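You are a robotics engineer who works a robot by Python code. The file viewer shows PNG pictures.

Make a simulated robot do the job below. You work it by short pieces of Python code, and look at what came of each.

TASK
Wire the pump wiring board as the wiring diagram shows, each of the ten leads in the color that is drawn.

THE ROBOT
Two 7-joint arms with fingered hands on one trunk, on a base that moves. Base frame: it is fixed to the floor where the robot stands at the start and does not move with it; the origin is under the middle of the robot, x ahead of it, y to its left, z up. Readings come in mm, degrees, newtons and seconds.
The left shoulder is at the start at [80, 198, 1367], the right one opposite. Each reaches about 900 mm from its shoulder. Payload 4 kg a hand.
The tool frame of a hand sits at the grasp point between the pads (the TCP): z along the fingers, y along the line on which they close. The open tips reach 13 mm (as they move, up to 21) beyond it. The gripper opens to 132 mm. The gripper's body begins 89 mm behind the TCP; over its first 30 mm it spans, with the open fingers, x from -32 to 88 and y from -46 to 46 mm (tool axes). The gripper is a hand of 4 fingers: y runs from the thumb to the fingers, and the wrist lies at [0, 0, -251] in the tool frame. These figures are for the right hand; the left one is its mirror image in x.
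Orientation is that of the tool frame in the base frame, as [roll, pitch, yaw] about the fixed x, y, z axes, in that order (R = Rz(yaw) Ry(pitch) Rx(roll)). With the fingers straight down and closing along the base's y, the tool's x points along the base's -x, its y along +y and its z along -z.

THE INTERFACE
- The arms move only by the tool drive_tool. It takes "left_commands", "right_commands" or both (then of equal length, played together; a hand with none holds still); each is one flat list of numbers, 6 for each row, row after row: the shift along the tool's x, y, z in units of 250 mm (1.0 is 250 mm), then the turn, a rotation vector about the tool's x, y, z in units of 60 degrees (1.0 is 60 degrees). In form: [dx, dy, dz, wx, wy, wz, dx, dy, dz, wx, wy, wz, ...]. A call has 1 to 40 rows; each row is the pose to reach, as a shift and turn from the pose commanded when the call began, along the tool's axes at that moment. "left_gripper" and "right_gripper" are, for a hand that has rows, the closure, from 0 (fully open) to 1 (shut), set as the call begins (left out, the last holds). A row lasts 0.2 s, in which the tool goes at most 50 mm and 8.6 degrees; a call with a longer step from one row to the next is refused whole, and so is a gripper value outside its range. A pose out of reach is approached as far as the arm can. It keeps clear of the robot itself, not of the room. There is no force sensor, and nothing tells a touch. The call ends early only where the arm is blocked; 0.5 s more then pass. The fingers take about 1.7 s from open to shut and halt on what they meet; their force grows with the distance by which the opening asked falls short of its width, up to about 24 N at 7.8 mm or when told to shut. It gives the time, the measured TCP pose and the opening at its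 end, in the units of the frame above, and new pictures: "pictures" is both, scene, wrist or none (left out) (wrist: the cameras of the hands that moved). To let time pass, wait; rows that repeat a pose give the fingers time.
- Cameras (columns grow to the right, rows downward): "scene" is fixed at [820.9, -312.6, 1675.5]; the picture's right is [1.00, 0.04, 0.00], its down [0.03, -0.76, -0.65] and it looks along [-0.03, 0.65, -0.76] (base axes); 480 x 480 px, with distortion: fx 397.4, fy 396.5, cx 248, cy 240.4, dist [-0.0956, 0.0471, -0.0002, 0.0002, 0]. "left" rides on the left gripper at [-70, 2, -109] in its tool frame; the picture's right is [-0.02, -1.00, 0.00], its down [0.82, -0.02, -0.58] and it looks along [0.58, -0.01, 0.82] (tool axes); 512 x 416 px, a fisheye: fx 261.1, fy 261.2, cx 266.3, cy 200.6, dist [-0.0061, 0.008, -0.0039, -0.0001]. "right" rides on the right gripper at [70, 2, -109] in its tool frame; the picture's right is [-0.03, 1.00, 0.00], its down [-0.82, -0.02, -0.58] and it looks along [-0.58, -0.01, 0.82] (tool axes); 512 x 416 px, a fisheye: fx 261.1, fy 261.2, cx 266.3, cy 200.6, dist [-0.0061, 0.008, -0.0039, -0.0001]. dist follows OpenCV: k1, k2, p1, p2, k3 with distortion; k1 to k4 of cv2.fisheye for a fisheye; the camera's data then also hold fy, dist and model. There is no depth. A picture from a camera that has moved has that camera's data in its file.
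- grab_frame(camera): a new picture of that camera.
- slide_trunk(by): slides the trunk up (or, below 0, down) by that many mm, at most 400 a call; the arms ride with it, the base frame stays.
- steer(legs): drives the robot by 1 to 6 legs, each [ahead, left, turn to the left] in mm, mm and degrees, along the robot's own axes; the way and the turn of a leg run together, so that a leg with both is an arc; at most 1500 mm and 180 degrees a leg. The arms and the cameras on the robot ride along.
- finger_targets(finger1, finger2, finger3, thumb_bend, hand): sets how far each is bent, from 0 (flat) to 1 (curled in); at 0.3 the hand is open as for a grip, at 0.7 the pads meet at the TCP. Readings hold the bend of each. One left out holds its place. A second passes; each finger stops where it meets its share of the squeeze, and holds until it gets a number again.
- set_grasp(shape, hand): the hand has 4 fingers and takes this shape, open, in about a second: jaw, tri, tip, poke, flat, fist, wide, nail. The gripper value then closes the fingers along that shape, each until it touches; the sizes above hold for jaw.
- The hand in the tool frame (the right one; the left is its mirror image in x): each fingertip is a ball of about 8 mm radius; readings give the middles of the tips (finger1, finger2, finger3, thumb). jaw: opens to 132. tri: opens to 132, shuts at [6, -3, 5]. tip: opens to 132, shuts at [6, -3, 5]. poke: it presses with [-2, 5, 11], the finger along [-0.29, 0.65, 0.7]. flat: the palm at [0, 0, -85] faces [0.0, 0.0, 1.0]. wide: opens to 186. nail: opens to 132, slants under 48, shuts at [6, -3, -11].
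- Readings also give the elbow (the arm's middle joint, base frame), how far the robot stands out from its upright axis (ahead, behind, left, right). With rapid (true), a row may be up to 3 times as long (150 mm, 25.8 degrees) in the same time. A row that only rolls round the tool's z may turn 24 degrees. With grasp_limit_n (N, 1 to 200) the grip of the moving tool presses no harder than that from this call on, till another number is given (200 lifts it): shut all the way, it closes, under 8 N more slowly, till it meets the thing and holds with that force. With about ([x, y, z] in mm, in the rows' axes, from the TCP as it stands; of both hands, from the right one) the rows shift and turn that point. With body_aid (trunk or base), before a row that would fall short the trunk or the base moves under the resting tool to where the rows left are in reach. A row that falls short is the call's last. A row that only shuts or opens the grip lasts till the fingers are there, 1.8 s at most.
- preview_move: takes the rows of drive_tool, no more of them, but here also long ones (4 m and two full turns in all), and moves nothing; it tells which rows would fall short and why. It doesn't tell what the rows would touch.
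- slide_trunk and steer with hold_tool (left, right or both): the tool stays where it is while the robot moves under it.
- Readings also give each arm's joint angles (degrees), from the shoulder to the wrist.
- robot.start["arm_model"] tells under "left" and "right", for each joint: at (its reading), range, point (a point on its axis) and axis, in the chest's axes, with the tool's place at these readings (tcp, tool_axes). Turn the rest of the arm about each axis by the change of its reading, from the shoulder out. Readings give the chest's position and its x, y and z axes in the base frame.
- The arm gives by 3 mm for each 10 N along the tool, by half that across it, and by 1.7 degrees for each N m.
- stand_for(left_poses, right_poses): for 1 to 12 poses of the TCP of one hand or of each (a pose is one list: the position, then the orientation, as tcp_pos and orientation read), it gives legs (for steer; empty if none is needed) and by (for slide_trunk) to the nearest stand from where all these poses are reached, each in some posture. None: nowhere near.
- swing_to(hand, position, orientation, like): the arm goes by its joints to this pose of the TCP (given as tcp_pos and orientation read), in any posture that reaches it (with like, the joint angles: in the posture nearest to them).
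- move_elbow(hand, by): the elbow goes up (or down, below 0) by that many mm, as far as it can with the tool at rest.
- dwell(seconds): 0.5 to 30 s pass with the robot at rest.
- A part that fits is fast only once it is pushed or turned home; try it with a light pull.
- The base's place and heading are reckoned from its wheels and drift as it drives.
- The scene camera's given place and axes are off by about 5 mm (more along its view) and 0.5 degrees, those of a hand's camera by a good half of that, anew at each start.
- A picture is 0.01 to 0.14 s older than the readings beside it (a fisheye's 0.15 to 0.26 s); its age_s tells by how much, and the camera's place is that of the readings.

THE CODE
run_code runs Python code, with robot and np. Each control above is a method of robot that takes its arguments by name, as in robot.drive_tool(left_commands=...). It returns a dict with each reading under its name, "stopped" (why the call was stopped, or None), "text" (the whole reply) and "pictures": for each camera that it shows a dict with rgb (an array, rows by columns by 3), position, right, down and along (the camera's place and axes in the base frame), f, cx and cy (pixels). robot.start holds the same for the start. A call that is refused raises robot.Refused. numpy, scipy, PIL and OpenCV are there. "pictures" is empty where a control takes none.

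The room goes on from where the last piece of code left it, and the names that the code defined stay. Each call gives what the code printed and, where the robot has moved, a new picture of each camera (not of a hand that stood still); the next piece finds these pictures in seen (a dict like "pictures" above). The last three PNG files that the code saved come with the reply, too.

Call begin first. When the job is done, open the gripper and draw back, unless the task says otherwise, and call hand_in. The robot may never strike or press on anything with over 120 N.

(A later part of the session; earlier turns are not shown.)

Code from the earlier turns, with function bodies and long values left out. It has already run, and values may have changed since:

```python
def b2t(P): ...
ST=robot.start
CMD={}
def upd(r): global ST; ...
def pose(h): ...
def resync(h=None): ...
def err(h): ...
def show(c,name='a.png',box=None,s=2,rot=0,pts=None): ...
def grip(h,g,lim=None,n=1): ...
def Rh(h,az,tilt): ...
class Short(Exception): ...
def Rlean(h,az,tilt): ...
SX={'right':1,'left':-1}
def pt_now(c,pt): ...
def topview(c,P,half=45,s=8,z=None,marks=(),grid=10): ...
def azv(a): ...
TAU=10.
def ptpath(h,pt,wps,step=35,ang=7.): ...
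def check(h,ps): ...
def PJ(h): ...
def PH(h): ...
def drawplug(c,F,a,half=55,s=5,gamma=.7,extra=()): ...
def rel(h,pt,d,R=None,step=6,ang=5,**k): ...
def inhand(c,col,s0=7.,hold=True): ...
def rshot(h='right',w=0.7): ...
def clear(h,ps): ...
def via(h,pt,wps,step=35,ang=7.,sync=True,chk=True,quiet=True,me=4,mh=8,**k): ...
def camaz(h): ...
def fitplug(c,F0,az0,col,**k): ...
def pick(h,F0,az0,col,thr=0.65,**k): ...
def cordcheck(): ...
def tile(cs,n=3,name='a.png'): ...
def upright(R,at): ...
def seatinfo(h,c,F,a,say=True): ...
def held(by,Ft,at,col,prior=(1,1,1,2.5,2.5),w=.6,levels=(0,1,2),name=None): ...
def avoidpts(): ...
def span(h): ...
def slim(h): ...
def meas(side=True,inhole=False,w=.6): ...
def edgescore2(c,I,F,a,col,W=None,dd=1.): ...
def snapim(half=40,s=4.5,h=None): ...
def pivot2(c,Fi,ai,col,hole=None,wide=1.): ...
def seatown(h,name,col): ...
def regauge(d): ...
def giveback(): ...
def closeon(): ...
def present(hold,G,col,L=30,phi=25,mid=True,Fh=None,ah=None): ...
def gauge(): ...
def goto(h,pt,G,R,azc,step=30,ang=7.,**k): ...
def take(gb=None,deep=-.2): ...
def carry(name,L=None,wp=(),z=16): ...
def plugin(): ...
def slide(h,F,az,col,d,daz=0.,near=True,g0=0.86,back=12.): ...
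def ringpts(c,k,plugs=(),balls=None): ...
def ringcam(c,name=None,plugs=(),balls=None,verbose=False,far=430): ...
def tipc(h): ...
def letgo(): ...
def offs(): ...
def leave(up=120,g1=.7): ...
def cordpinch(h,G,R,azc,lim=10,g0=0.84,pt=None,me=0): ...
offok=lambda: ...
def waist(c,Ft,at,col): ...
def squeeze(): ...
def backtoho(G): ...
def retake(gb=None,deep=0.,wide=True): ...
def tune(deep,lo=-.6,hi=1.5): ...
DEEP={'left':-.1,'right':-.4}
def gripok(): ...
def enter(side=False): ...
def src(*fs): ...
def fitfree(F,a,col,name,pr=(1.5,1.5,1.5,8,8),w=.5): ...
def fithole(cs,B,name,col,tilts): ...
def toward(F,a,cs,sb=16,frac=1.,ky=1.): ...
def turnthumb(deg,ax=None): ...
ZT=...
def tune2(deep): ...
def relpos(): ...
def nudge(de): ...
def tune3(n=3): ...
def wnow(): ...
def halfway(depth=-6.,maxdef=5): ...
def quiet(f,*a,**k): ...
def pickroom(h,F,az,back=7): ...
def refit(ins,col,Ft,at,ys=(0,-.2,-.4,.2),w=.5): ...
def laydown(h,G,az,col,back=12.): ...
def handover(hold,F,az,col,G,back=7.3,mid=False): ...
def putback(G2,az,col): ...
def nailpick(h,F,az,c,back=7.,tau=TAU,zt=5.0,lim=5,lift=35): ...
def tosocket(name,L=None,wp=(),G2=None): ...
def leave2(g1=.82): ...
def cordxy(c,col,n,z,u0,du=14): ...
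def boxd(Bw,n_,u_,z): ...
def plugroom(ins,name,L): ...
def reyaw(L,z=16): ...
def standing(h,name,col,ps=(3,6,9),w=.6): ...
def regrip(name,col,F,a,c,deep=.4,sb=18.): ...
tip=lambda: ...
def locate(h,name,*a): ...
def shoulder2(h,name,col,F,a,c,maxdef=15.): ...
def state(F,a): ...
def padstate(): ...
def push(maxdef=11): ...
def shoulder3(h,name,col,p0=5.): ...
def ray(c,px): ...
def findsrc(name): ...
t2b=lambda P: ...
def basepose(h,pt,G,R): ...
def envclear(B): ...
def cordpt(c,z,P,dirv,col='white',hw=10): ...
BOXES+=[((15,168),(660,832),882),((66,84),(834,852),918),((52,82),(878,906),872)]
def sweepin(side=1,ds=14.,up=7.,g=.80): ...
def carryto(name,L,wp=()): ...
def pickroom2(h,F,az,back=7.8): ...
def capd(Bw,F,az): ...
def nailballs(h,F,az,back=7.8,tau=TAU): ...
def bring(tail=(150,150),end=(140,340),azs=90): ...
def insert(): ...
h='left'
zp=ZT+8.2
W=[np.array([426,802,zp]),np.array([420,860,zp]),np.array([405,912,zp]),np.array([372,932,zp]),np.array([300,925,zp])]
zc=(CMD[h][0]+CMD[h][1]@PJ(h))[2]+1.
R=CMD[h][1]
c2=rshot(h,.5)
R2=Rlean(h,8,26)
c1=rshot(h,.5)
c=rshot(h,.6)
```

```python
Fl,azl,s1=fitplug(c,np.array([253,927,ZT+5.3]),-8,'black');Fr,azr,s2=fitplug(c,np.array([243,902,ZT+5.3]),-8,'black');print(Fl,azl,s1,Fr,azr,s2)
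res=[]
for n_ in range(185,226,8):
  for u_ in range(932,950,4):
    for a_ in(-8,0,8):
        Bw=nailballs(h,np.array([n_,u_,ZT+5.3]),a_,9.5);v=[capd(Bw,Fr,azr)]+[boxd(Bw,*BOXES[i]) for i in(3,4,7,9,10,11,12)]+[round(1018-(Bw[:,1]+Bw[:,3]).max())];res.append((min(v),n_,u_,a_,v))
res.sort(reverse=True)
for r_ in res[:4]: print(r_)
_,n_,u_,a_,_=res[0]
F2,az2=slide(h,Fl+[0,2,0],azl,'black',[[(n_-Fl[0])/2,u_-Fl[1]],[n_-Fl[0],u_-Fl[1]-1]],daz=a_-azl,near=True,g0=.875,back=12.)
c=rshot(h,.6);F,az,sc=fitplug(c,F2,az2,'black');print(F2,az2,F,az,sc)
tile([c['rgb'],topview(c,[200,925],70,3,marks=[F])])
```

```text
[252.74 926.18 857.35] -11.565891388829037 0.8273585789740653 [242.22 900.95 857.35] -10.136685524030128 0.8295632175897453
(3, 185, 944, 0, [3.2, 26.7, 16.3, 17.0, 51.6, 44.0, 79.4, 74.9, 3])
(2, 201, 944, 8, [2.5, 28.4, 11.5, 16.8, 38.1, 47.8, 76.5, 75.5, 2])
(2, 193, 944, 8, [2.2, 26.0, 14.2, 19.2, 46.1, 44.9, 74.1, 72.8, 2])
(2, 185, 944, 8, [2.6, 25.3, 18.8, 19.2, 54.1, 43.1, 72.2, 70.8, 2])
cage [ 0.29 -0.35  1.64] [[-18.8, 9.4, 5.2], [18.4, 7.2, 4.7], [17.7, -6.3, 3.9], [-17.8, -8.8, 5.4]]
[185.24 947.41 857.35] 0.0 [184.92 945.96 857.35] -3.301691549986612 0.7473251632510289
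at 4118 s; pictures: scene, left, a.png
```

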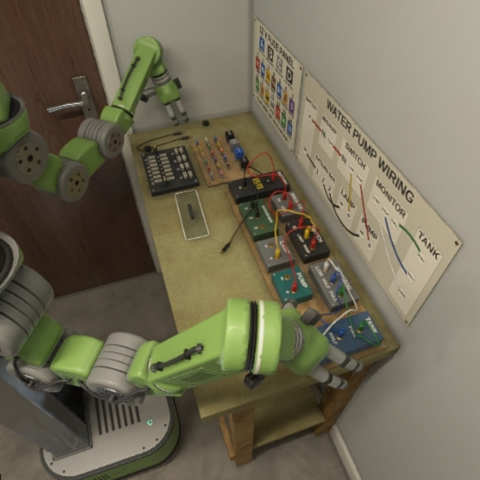

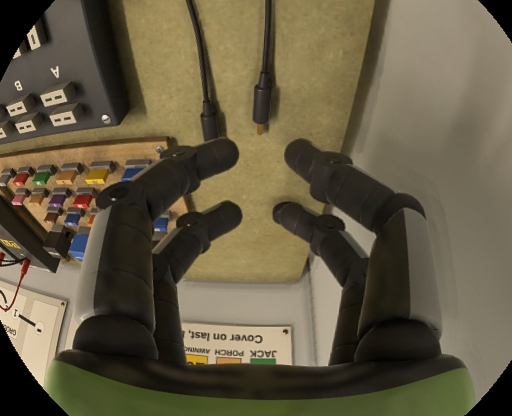

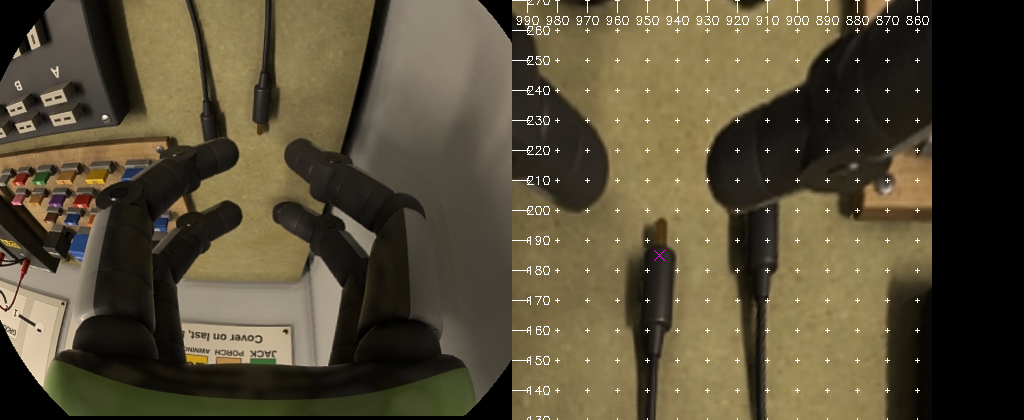

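```python
c=None;R=Rlean(h,0,15);via(h,PJ(h),[(np.array([215,925,935.]),R)],step=15,me=0);c=rshot(h,.5)
Fr,azr,s2=fitplug(c,np.array([205,912,ZT+5.3]),0,'black');F,az,sc=fitplug(c,F,az,'black');print(Fr,azr,s2,F,az,sc)
if s2<.65 or abs(Fr[1]-912)>5: tile([c['rgb']]);raise Short()
grip(h,1.0,lim=4);grip(h,1.0);G=np.array([Fr[0]-13,Fr[1]+18.5,ZT+10.])
rel(h,PJ(h),G+[0,0,10]-pt_now(c,PJ(h)),step=12);c=rshot(h,.5);rel(h,PJ(h),G-pt_now(c,PJ(h)),step=3)
rel(h,PJ(h),[0,-19,0],step=3);rel(h,PJ(h),[0,5,30],step=8);grip(h,.7,lim=200)
via(h,PJ(h),[(np.array([170,915,985.]),Rlean(h,10,4))],step=20);c=rshot(h,.6)
Fr,azr,s2=fitplug(c,Fr+[0,-17,0],azr-5,'black');F,az,sc=fitplug(c,F,az,'black');print(Fr,azr,s2,F,az,sc)
Bw=nailballs(h,F,az,9.5);print(capd(Bw,Fr,azr),[boxd(Bw,*BOXES[i]) for i in(3,4,7,9,10,11,12)],1018-(Bw[:,1]+Bw[:,3]).max())
tile([c['rgb'],topview(c,[130,925],100,2.6,grid=20,marks=[F,Fr])])
```

```text
[205.12 912.06 857.35] -0.15851030836194907 0.7843276015714209 [186.17 946.05 857.35] -3.8005460426767934 0.6282577943413029
[202.56 888.33 857.35] -9.555391924674712 0.8313969769468166 [190.05 947.43 857.35] 0.3732826985952995 0.8052785661970556
3.0 [29.5, 19.1, 19.5, 46.6, 47.5, 85.7, 77.2] 0.037088948321525095
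at 4132 s; pictures: scene, left, a.png
```

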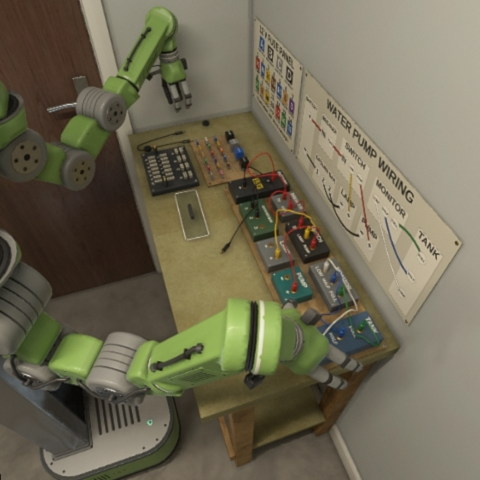

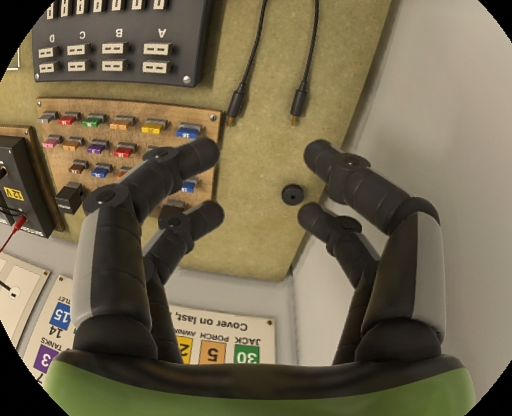

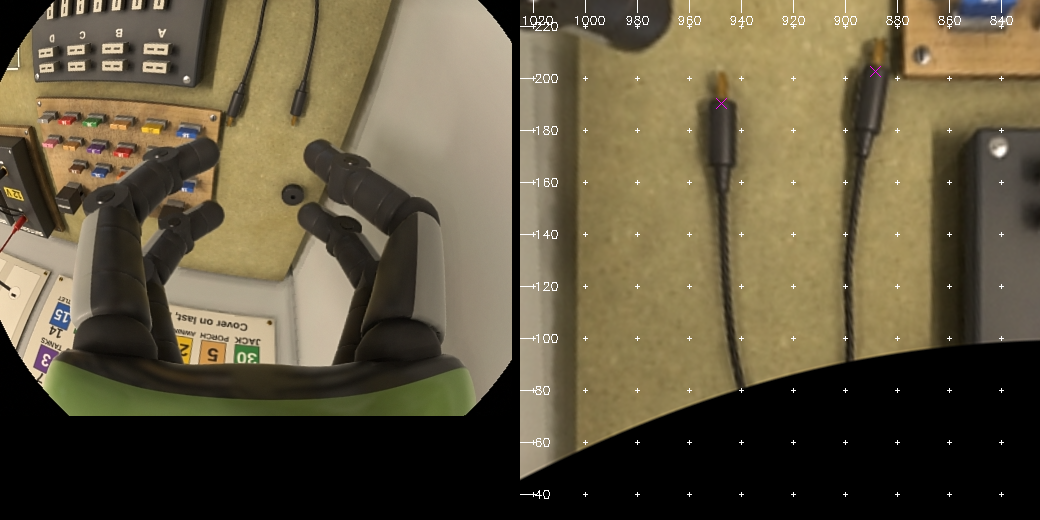

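```python
resync()
print(pose('left'),pose('right'))
print(F,az,Fr)
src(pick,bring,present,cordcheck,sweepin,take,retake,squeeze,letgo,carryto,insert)
```

```text
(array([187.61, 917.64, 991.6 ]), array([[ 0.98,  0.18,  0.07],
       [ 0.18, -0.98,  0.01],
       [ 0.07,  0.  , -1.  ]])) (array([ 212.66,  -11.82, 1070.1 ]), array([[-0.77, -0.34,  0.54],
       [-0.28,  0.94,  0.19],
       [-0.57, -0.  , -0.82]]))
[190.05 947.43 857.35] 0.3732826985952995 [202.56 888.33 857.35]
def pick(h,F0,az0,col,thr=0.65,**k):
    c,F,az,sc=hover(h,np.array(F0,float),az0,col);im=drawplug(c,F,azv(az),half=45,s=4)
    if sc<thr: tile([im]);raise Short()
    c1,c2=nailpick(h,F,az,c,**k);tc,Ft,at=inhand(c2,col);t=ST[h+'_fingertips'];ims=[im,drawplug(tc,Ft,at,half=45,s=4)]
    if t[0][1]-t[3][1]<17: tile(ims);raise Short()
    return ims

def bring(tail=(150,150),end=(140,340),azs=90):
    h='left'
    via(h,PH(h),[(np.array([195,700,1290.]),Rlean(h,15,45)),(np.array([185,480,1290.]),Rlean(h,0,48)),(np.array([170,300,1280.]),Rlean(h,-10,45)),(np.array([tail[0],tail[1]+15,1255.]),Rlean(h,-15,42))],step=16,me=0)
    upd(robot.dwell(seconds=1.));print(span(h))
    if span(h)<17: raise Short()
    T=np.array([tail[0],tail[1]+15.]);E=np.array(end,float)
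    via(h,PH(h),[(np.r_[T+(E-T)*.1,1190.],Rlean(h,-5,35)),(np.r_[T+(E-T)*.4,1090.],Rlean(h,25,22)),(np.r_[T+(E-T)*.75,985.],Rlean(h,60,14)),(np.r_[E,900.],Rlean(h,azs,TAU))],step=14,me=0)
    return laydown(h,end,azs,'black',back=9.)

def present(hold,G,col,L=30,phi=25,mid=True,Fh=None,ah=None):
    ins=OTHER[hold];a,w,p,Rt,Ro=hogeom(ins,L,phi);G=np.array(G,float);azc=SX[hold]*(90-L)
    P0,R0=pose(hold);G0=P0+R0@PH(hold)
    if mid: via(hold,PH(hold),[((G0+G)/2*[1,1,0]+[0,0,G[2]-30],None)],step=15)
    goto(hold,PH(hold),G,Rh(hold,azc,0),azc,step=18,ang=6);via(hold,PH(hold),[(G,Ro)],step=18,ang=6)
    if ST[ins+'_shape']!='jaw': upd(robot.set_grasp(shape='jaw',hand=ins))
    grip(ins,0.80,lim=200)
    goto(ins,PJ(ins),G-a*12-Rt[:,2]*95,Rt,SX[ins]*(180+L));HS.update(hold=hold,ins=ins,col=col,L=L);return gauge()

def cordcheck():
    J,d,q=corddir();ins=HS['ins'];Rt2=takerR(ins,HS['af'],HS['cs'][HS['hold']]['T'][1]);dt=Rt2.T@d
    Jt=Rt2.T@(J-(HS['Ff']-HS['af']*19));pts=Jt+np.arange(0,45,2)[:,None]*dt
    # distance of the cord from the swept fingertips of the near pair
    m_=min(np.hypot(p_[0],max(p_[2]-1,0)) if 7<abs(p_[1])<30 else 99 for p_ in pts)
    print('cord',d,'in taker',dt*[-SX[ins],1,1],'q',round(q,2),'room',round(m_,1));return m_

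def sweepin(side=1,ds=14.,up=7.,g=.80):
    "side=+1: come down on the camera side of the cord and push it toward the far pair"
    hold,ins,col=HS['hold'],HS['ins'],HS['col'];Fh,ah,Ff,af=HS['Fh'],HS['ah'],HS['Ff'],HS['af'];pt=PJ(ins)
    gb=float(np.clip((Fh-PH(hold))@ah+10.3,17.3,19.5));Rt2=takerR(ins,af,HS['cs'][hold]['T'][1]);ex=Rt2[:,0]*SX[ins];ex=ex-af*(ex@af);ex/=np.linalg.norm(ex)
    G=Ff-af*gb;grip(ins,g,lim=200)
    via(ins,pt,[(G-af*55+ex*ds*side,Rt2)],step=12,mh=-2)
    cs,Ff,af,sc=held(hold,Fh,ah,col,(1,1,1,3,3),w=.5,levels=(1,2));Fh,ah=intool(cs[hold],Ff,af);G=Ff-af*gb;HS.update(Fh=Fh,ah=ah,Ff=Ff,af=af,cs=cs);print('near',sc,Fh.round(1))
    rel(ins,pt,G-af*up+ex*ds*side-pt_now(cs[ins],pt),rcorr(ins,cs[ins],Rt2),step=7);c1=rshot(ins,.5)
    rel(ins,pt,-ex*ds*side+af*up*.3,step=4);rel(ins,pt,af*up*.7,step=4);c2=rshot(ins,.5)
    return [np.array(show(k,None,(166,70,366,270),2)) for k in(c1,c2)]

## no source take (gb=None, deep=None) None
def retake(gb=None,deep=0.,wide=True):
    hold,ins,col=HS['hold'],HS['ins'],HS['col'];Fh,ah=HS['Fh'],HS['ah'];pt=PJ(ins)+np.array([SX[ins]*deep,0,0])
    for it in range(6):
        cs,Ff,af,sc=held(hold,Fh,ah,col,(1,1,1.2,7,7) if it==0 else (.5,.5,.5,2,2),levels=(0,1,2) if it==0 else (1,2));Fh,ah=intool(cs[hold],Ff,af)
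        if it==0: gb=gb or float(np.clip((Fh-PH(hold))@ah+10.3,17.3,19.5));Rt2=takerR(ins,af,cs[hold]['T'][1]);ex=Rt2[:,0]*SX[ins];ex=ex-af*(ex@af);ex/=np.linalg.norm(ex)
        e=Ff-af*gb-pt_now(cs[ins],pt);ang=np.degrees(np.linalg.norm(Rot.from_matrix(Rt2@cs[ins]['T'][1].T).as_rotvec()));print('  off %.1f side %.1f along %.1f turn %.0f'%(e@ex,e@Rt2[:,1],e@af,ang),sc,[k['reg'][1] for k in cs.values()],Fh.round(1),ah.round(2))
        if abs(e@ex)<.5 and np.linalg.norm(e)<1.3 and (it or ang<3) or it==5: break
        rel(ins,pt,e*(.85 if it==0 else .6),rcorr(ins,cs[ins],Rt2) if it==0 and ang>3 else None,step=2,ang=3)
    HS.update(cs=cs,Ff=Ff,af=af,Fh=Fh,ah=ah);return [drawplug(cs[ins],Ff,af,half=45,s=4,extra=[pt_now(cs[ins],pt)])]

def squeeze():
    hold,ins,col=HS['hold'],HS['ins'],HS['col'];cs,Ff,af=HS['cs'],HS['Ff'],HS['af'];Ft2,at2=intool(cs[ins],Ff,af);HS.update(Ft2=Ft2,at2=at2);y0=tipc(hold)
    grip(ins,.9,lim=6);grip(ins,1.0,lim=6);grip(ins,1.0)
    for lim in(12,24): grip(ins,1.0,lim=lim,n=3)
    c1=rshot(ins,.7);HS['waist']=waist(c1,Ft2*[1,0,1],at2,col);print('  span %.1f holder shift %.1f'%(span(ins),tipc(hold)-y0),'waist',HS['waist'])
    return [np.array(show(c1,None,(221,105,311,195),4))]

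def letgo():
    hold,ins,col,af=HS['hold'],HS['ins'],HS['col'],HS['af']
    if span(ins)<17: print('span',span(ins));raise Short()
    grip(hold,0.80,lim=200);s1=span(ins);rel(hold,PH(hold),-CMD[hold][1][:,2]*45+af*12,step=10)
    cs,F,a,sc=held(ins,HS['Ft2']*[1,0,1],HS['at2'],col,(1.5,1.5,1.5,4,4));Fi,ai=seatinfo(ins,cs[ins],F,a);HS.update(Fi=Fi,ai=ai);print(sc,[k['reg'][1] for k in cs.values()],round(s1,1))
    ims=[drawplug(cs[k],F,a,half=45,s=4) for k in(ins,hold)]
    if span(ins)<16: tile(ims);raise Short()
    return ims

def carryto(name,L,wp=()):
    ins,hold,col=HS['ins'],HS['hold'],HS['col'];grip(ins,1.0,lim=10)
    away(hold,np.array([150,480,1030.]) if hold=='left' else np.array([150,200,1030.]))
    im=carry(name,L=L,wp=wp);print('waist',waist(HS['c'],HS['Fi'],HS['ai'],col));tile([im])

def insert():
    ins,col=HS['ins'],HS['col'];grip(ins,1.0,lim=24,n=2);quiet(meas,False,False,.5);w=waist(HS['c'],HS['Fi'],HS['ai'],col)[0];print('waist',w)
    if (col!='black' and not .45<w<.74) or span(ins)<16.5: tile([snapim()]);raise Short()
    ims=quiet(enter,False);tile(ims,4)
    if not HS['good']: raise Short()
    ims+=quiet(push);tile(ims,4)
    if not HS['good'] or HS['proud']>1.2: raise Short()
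at 4132 s; pictures: none, as the robot has not moved
```

```python
c=rshot('left',.5)
Fn,azn,sc=fitplug(c,F,az,'black');print(Fn,azn,sc)
tile([np.array(show(c,None,(0,0,512,416),1.6)),drawplug(c,Fn,azv(azn),half=60,s=4)])
B=nailballs('left',Fn,azn,9.5);print('max u',(B[:,1]+B[:,3]).max(),'low ones',[(round(z),round((B[B[:,2]<z,1]+B[B[:,2]<z,3]).max(),1)) for z in (870,900,930,960,1000,1100)])
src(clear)
```

```text
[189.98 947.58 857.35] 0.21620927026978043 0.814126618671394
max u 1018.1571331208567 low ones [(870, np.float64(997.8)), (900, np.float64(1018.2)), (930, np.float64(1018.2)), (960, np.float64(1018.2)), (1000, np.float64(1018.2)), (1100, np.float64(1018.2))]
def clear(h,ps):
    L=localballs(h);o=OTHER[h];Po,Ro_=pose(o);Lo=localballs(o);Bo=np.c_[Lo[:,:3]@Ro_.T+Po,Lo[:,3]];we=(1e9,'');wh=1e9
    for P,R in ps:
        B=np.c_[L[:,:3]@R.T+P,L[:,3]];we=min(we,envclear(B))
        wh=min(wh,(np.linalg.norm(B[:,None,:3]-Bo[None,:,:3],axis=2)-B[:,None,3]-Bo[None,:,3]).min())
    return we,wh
at 4132 s; pictures: scene, a.png
```

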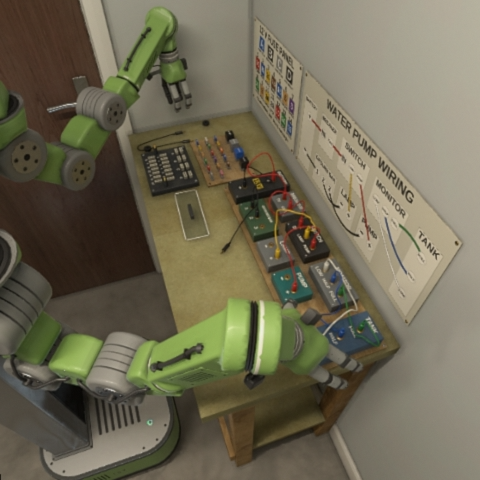

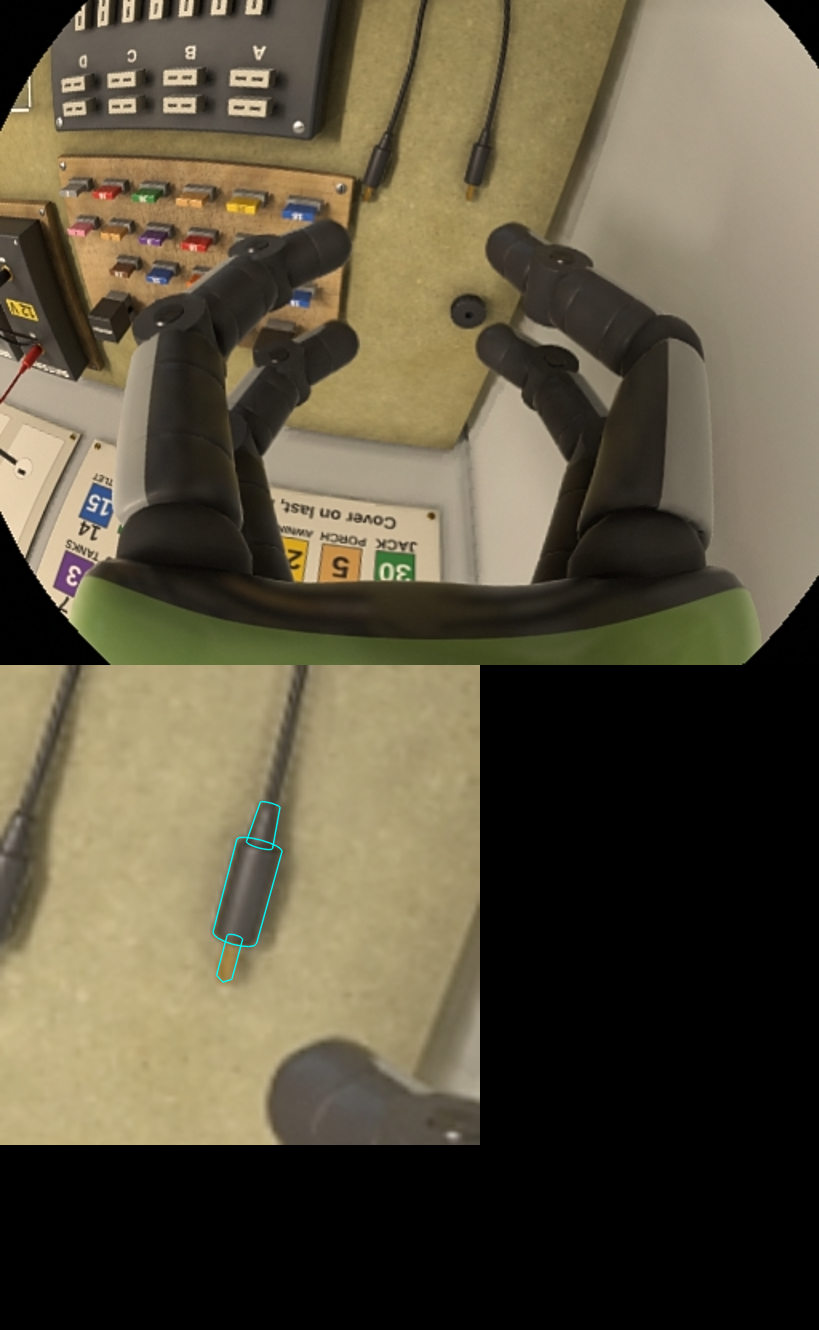

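```python
h='left';F,az=Fn,azn
upd(robot.set_grasp(shape='nail',hand=h));grip(h,0.845,lim=200)
R=Rlean(h,az,TAU);G=np.r_[np.array(F[:2])-azv(az)[:2]*7,ZT+36]
via(h,PH(h),[(np.r_[G[0],G[1]-12,ZT+90],R),(G,R)],step=12,me=-1)
c=rshot(h);F,az,sc=fitplug(c,F,az,'black');print(F,az,sc)
tile([np.array(show(c,None,(0,0,512,416),1.6)),drawplug(c,F,azv(az),half=60,s=4)])
```

```text
[188.87 948.58 857.35] -0.22107516614099734 0.8233241093858483
at 4139 s; pictures: scene, left, a.png
```

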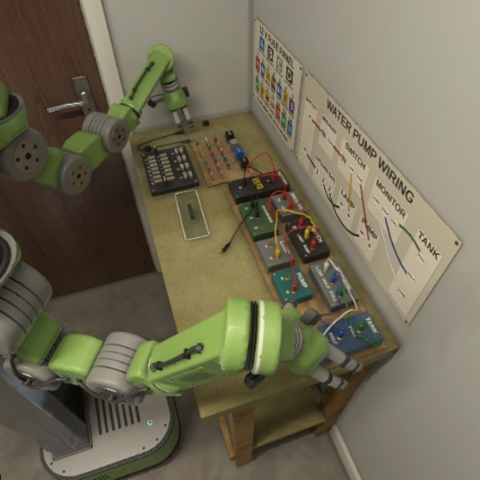

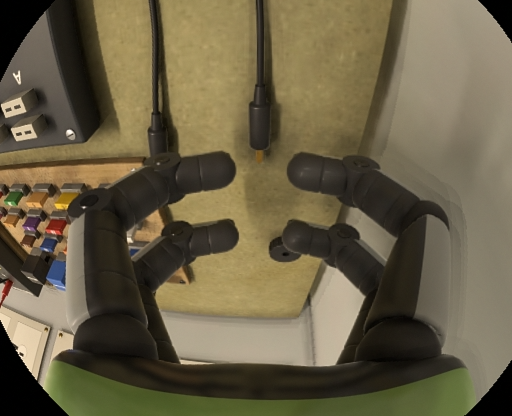

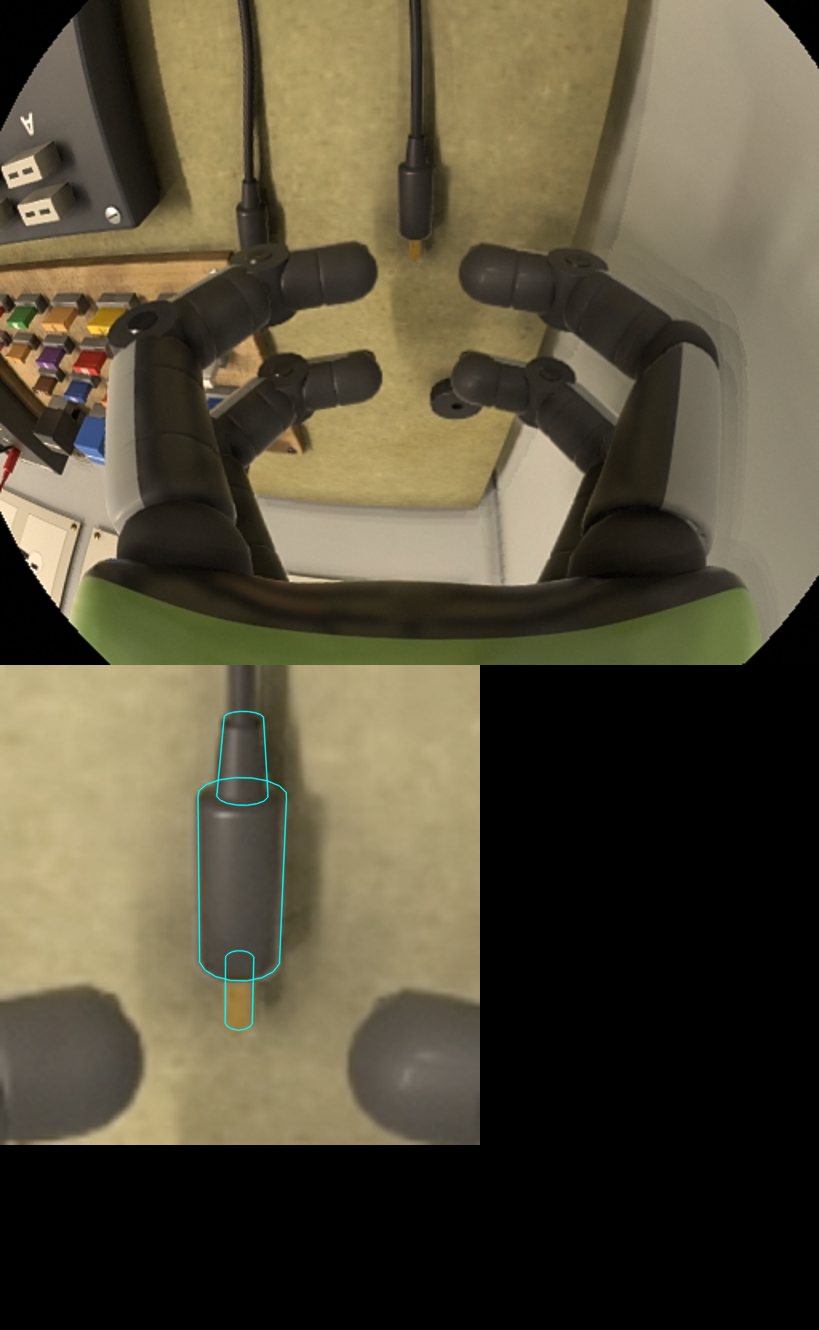

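```python
c1,c2=nailpick(h,F,az,c,back=9.5);tc,Ft,at=inhand(c2,'black',9.5);print(span(h))
tile([np.array(show(c1,None,(100,40,420,300),1.5)),drawplug(tc,Ft,at,half=45,s=4)])
```

```text
down [-0.18  0.77 -0.28] span 22.9 -> 23.0
23.0
at 4146 s; pictures: scene, left, a.png
```

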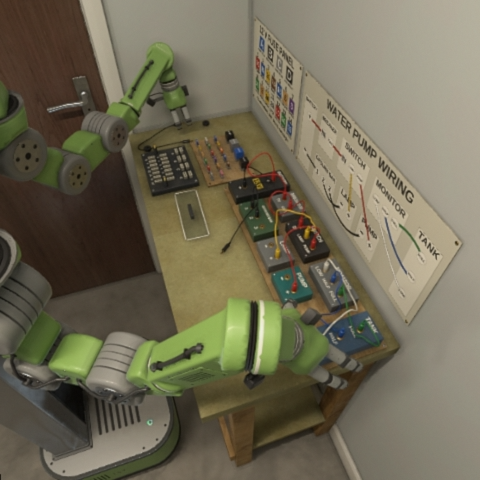

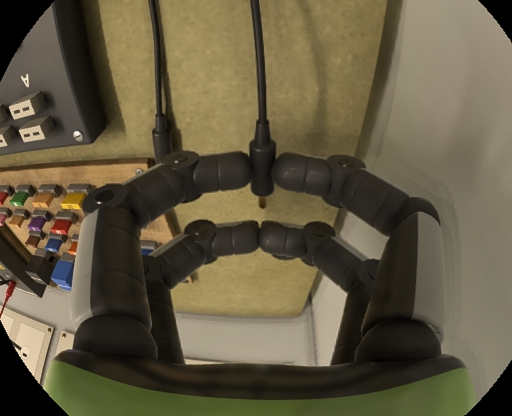

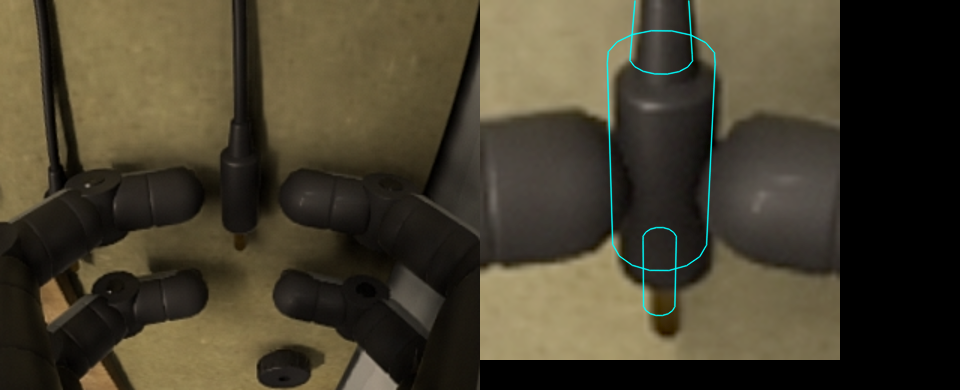

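```python
from PIL import Image
r=robot.grab_frame(camera='scene');im=r['pictures']['scene']['rgb']
Image.fromarray(im[105:185,125:225]).resize((1000,800),Image.BICUBIC).save('a.png')
```

```text
at 4146 s; pictures: a.png
```

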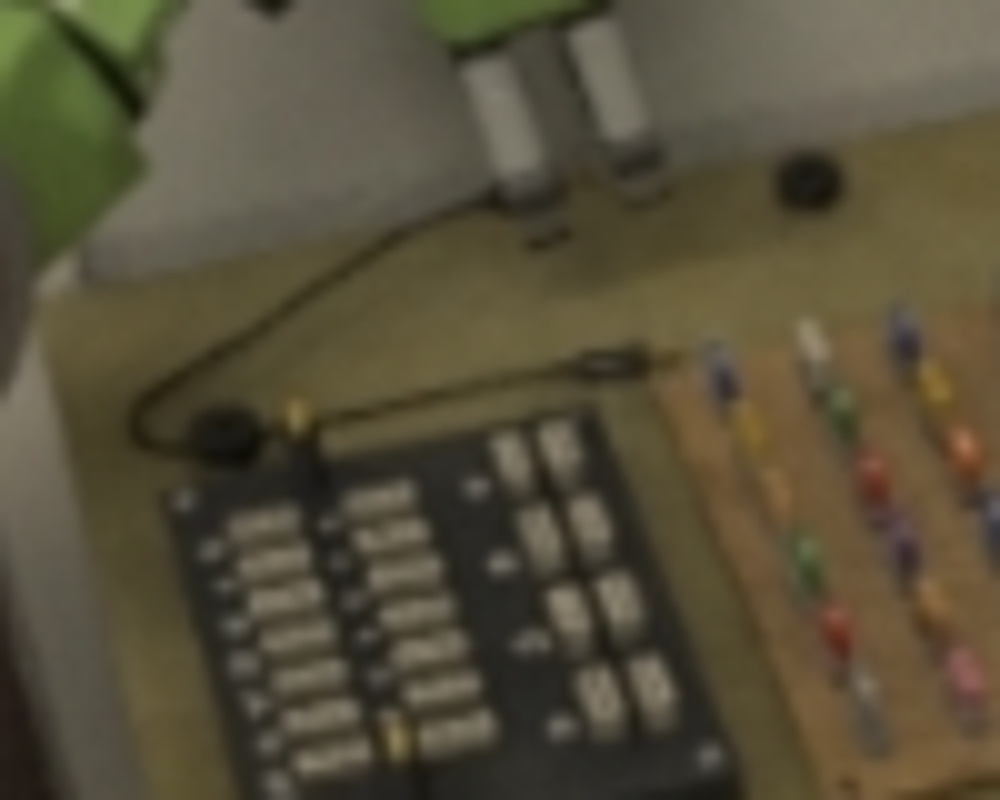

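```python
via(h,PH(h),[(np.array([180,938,930.]),Rlean(h,0,12)),(np.array([150,925,990.]),Rlean(h,5,15))],step=10,me=-1)
c=rshot(h,.5);print(span(h))
tile([np.array(show(c,None,(0,0,512,416),1.6))])
```

```text
22.0
at 4150 s; pictures: scene, left, a.png
```

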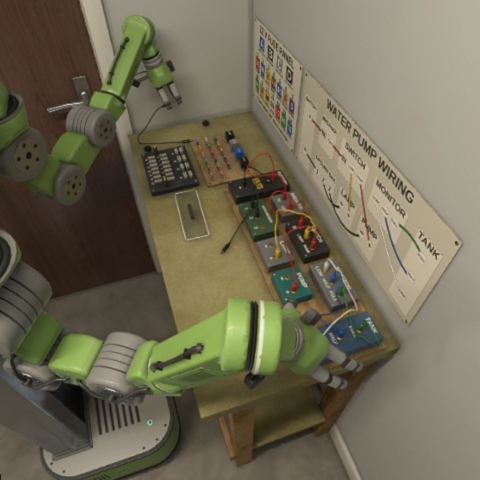

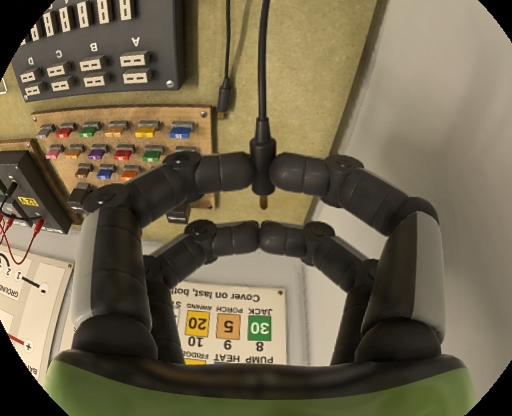

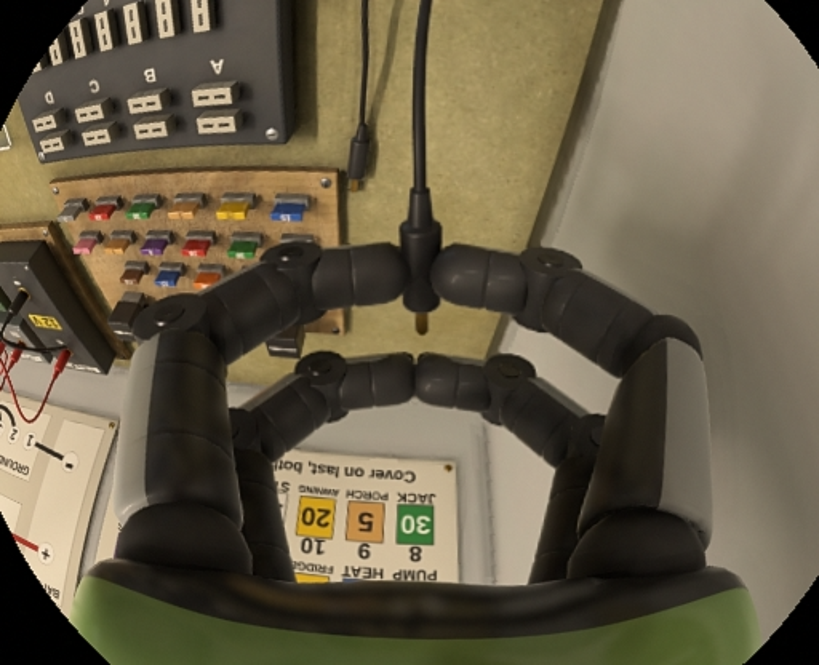

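```python
via(h,PH(h),[(np.array([155,912,1020.]),Rlean(h,20,25))],step=10,me=-1)
r=robot.slide_trunk(by=70);upd(r);resync();print(span(h),pose(h)[0]+pose(h)[1]@PH(h))
r=robot.grab_frame(camera='scene');im=r['pictures']['scene']['rgb']
Image.fromarray(im[40:185,105:250]).resize((870,870),Image.BICUBIC).save('a.png')
```

```text
22.0 [ 152.68  909.24 1088.97]
at 4152 s; pictures: scene, right, left, a.png
```

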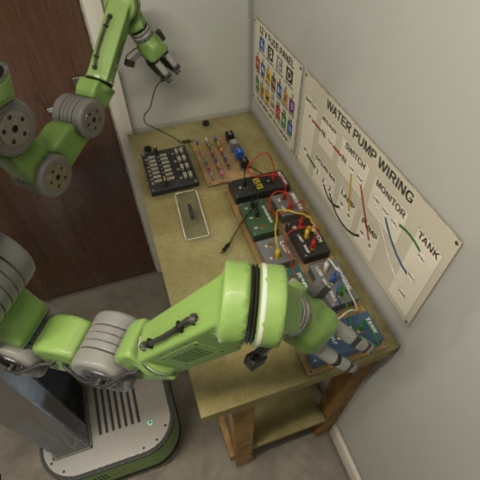

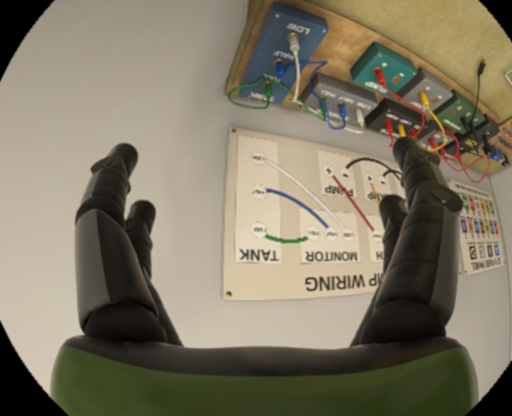

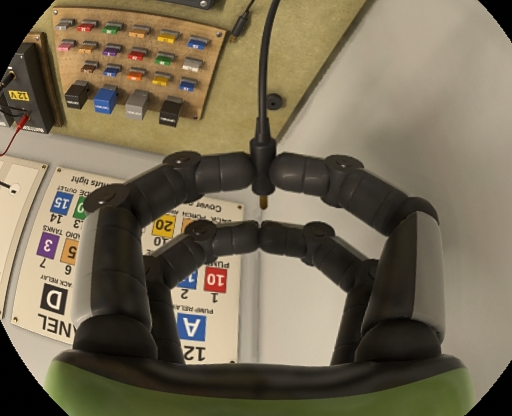

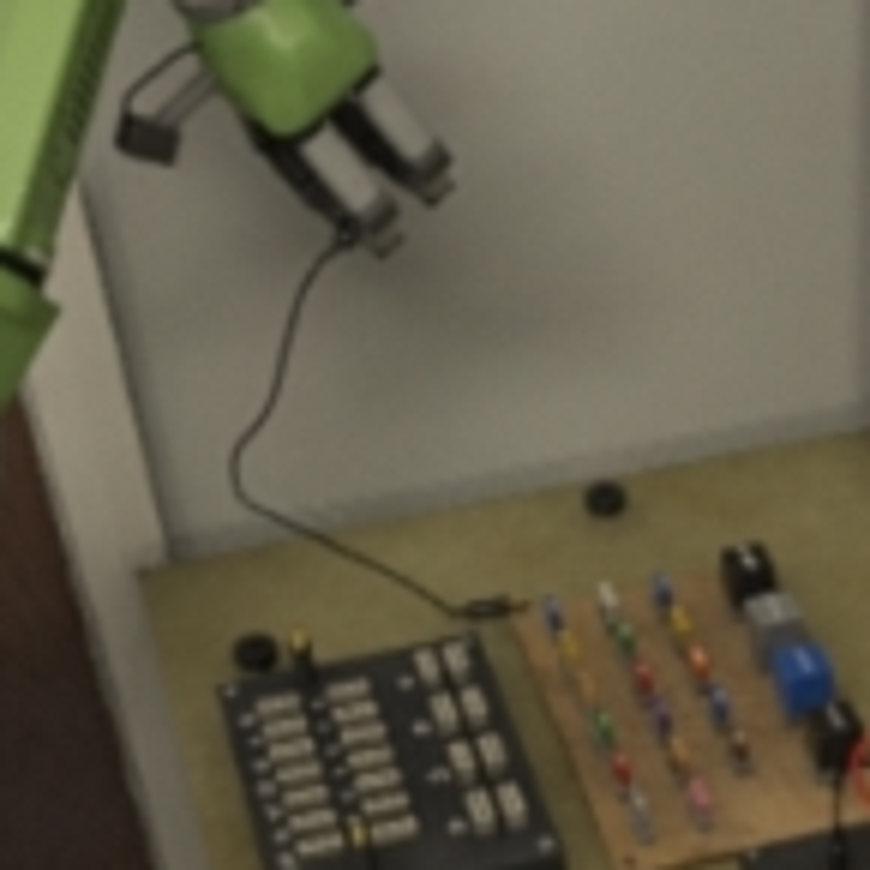

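```python
via(h,PH(h),[(np.array([180,903,1110.]),Rlean(h,25,32))],step=10,me=-1)
r=robot.slide_trunk(by=70);upd(r);resync();print(span(h))
via(h,PH(h),[(np.array([190,900,1200.]),Rlean(h,25,40))],step=10,me=-1)
r=robot.slide_trunk(by=76);upd(r);resync();print(span(h))
via(h,PH(h),[(np.array([190,895,1287.]),Rlean(h,25,42))],step=10,me=-1)
upd(robot.dwell(seconds=1.));print(span(h),ST['chest_pos'] if 'chest_pos' in ST else [k for k in ST if 'chest' in k])
```

```text
22.0
22.0
22.0 ['chest position', 'chest axes']
at 4160 s; pictures: scene, right, left
```

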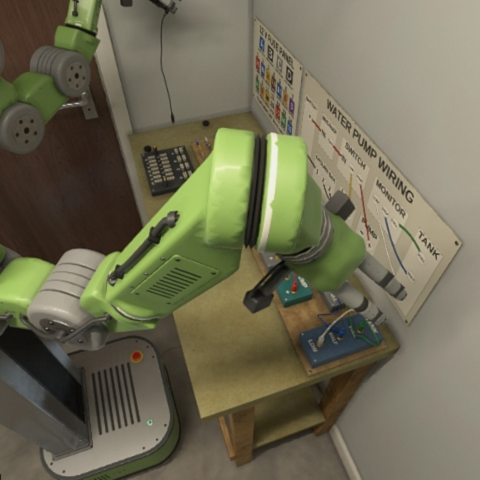

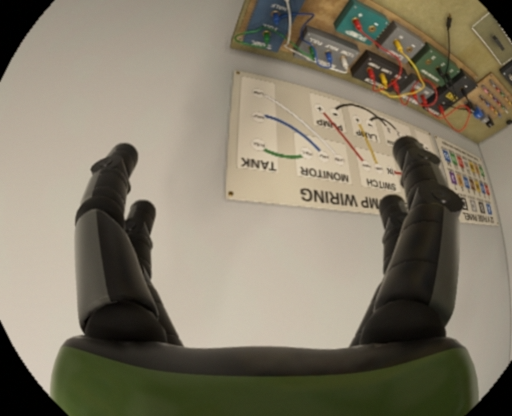

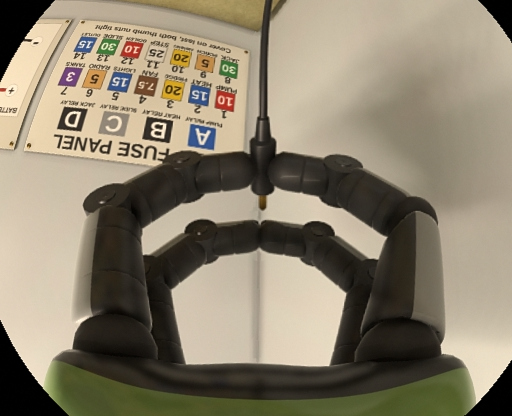

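```python
print(ST['chest position'])
c,F,az=bring(tail=(150,140),end=(128,320))
tile([np.array(show(c,None,(0,0,512,416),1.5))])
```

```text
[293.2, 115.4, 1393.9]
22.0
laid [138.4 331.1 857.4] 47.5 0.78
at 4188 s; pictures: scene, left, a.png
```

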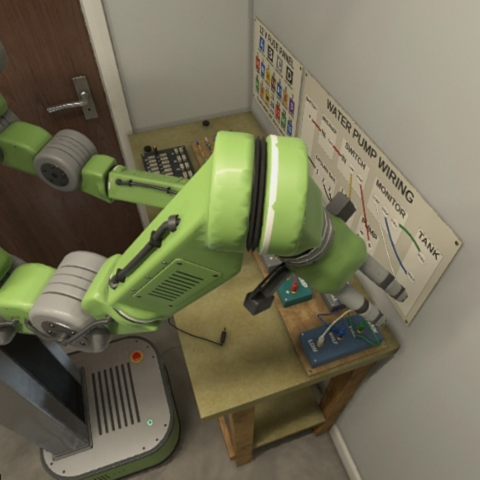

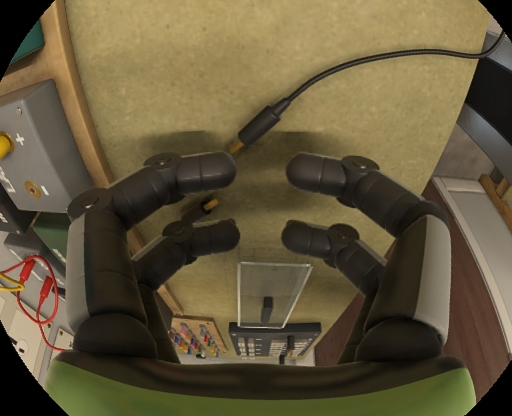

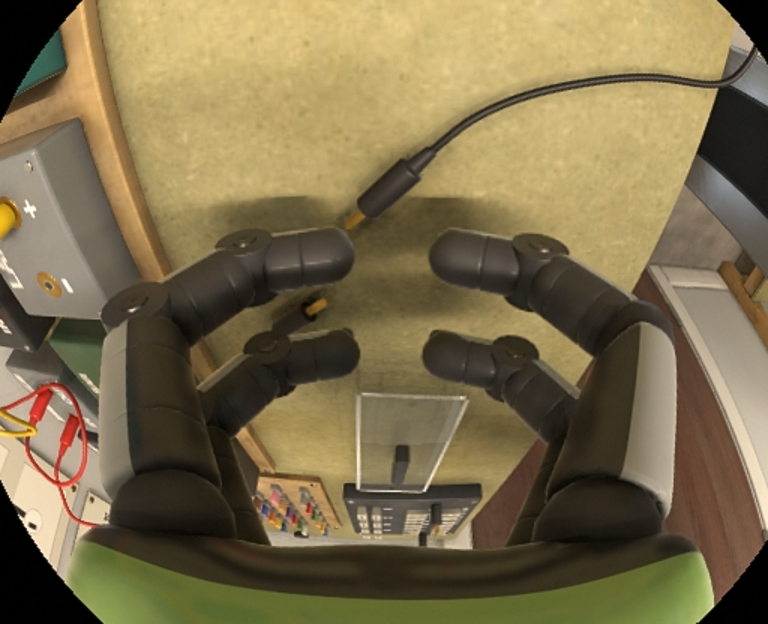

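```python
rel('left',PH('left'),[0,0,90],step=15)
az_=-SX['left']*(-140);print(az_,camaz('left'))
goto('left',PJ('left'),np.array([150,600,1080.]),Rh('left',220,-10),220)
z=ST['chest position'][2];upd(robot.slide_trunk(by=1352-z));resync();print(ST['chest position'],pose('left')[0],pose('right')[0])
```

```text
-140 -89.68285393436227
[293.7, 114.6, 1351.3] [ 162.16  613.31 1059.9 ] [ 211.54  -13.53 1259.3 ]
at 4194 s; pictures: scene, right, left
```

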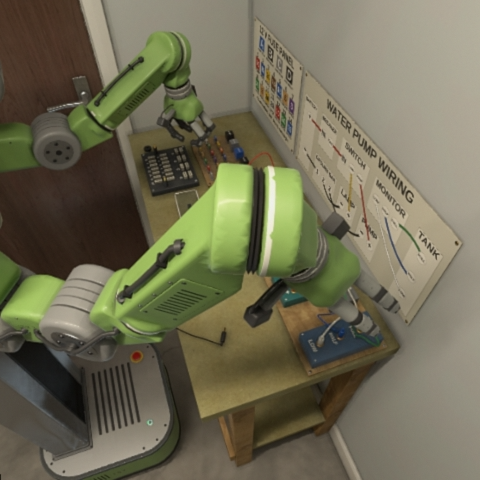

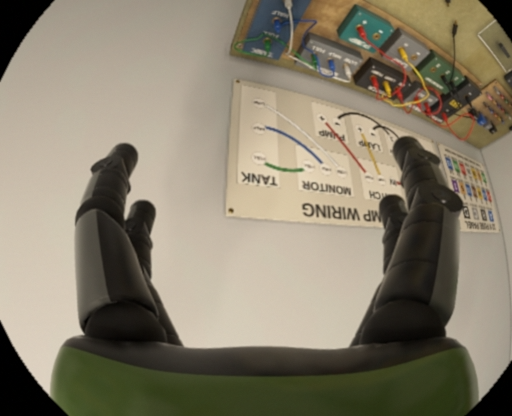

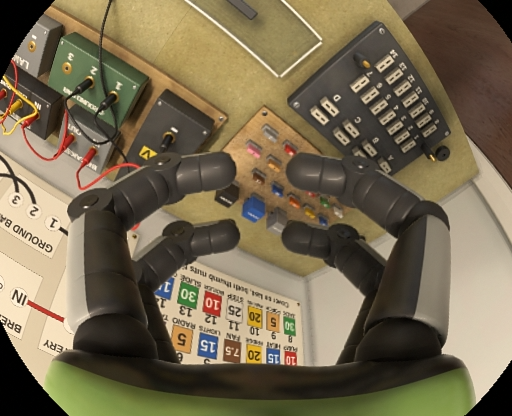

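```python
print(pickroom2('right',F,az))
via('right',PJ('right'),[(np.array([170,120,1100.]),None)],step=25)
ims=pick('right',F,az,'black',back=7.8);tile(ims)
```

```text
[43.9, 47.5]
plug [137.98 331.12 857.35] 46.9 0.76
down [2.19 1.68 0.75] down [-1.11 -0.64 -0.99] down [-0.55  0.41 -1.21] span 23.0 -> 23.0
at 4215 s; pictures: scene, right, a.png
```

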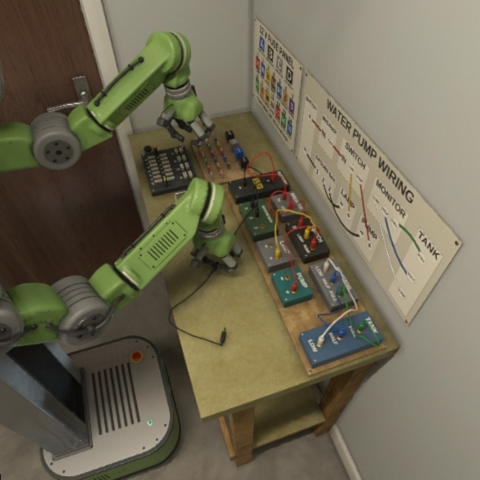

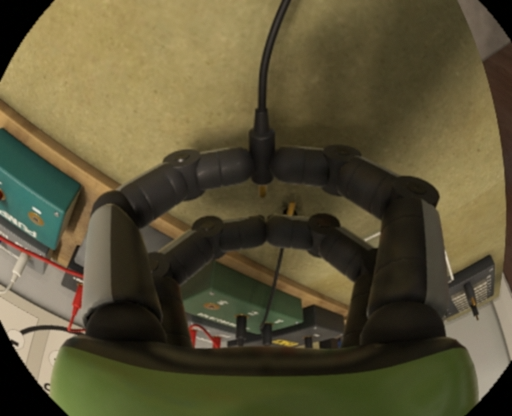

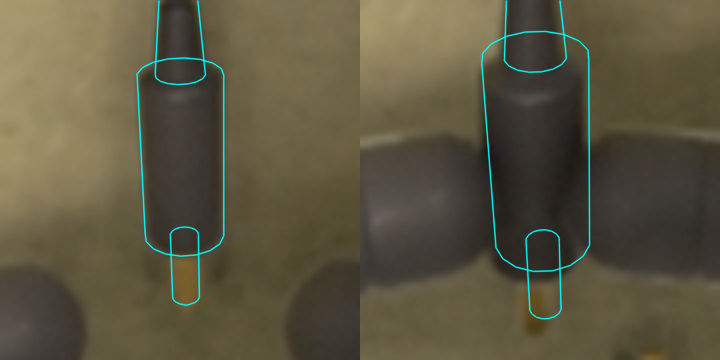

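```python
ims=present('right',[172,390,970],'black',mid=False);room=cordcheck();tile(ims if isinstance(ims,list) else [ims])
```

```text
held [0.93 0.97] [ 8.88 -0.93 -6.14] [-0.99 -0.01  0.15] from front 9.4 span 23.0 [6, 5]
cord [-0.17 -0.37  0.92] in taker [ 0.27  0.77 -0.58] q 0.69 room 8.1
at 4233 s; pictures: scene, right, left, a.png
```

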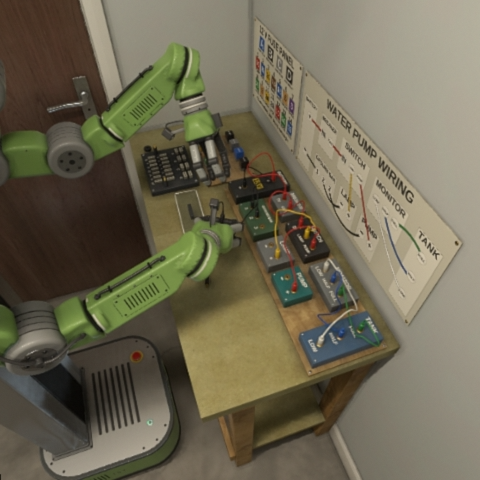

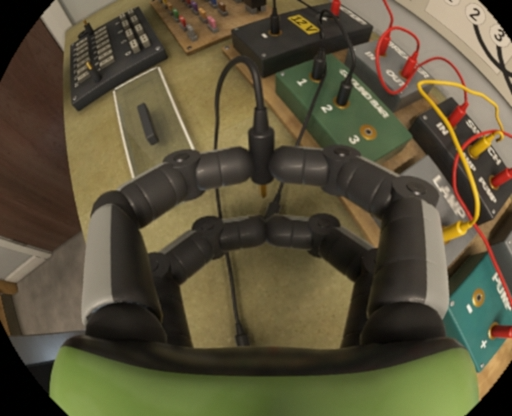

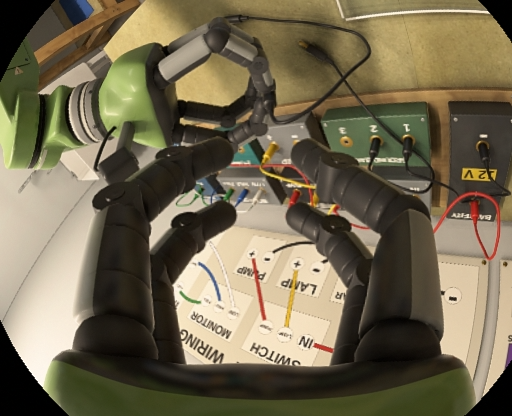

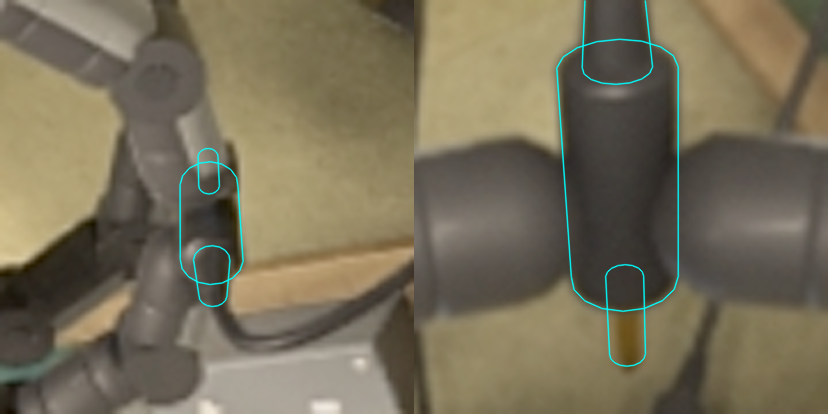

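```python
ims=sweepin(up=6);ims+=retake(deep=DEEP['left']);tile(ims)
```

```text
near [0.91 1.01] [ 9.  -0.9 -6.6]
  off 1.7 side -2.4 along -0.4 turn 7 [0.76 1.05] [4, 3] [ 9.  -1.4 -6.5] [-1.   -0.01  0.02]
  off 0.4 side -1.5 along -0.1 turn 1 [0.53 1.06] [3, 2] [ 8.8 -1.3 -6.3] [-1.   -0.    0.02]
  off 1.4 side -0.2 along 0.2 turn 1 [0.54 1.08] [3, 2] [ 9.  -1.3 -6.1] [-1.    0.01  0.02]
  off -1.2 side -0.1 along -0.5 turn 0 [0.56 1.08] [4, 2] [ 9.1 -1.3 -6. ] [-1.   -0.01  0.02]
  off -0.7 side 0.1 along -0.1 turn 0 [0.58 1.04] [5, 3] [ 9.2 -1.3 -6.1] [-1.   -0.01  0.01]
  off -0.1 side -0.1 along 0.6 turn 1 [0.58 1.09] [5, 3] [ 8.9 -1.  -5.7] [-1.   -0.    0.02]
at 4250 s; pictures: scene, left, a.png
```

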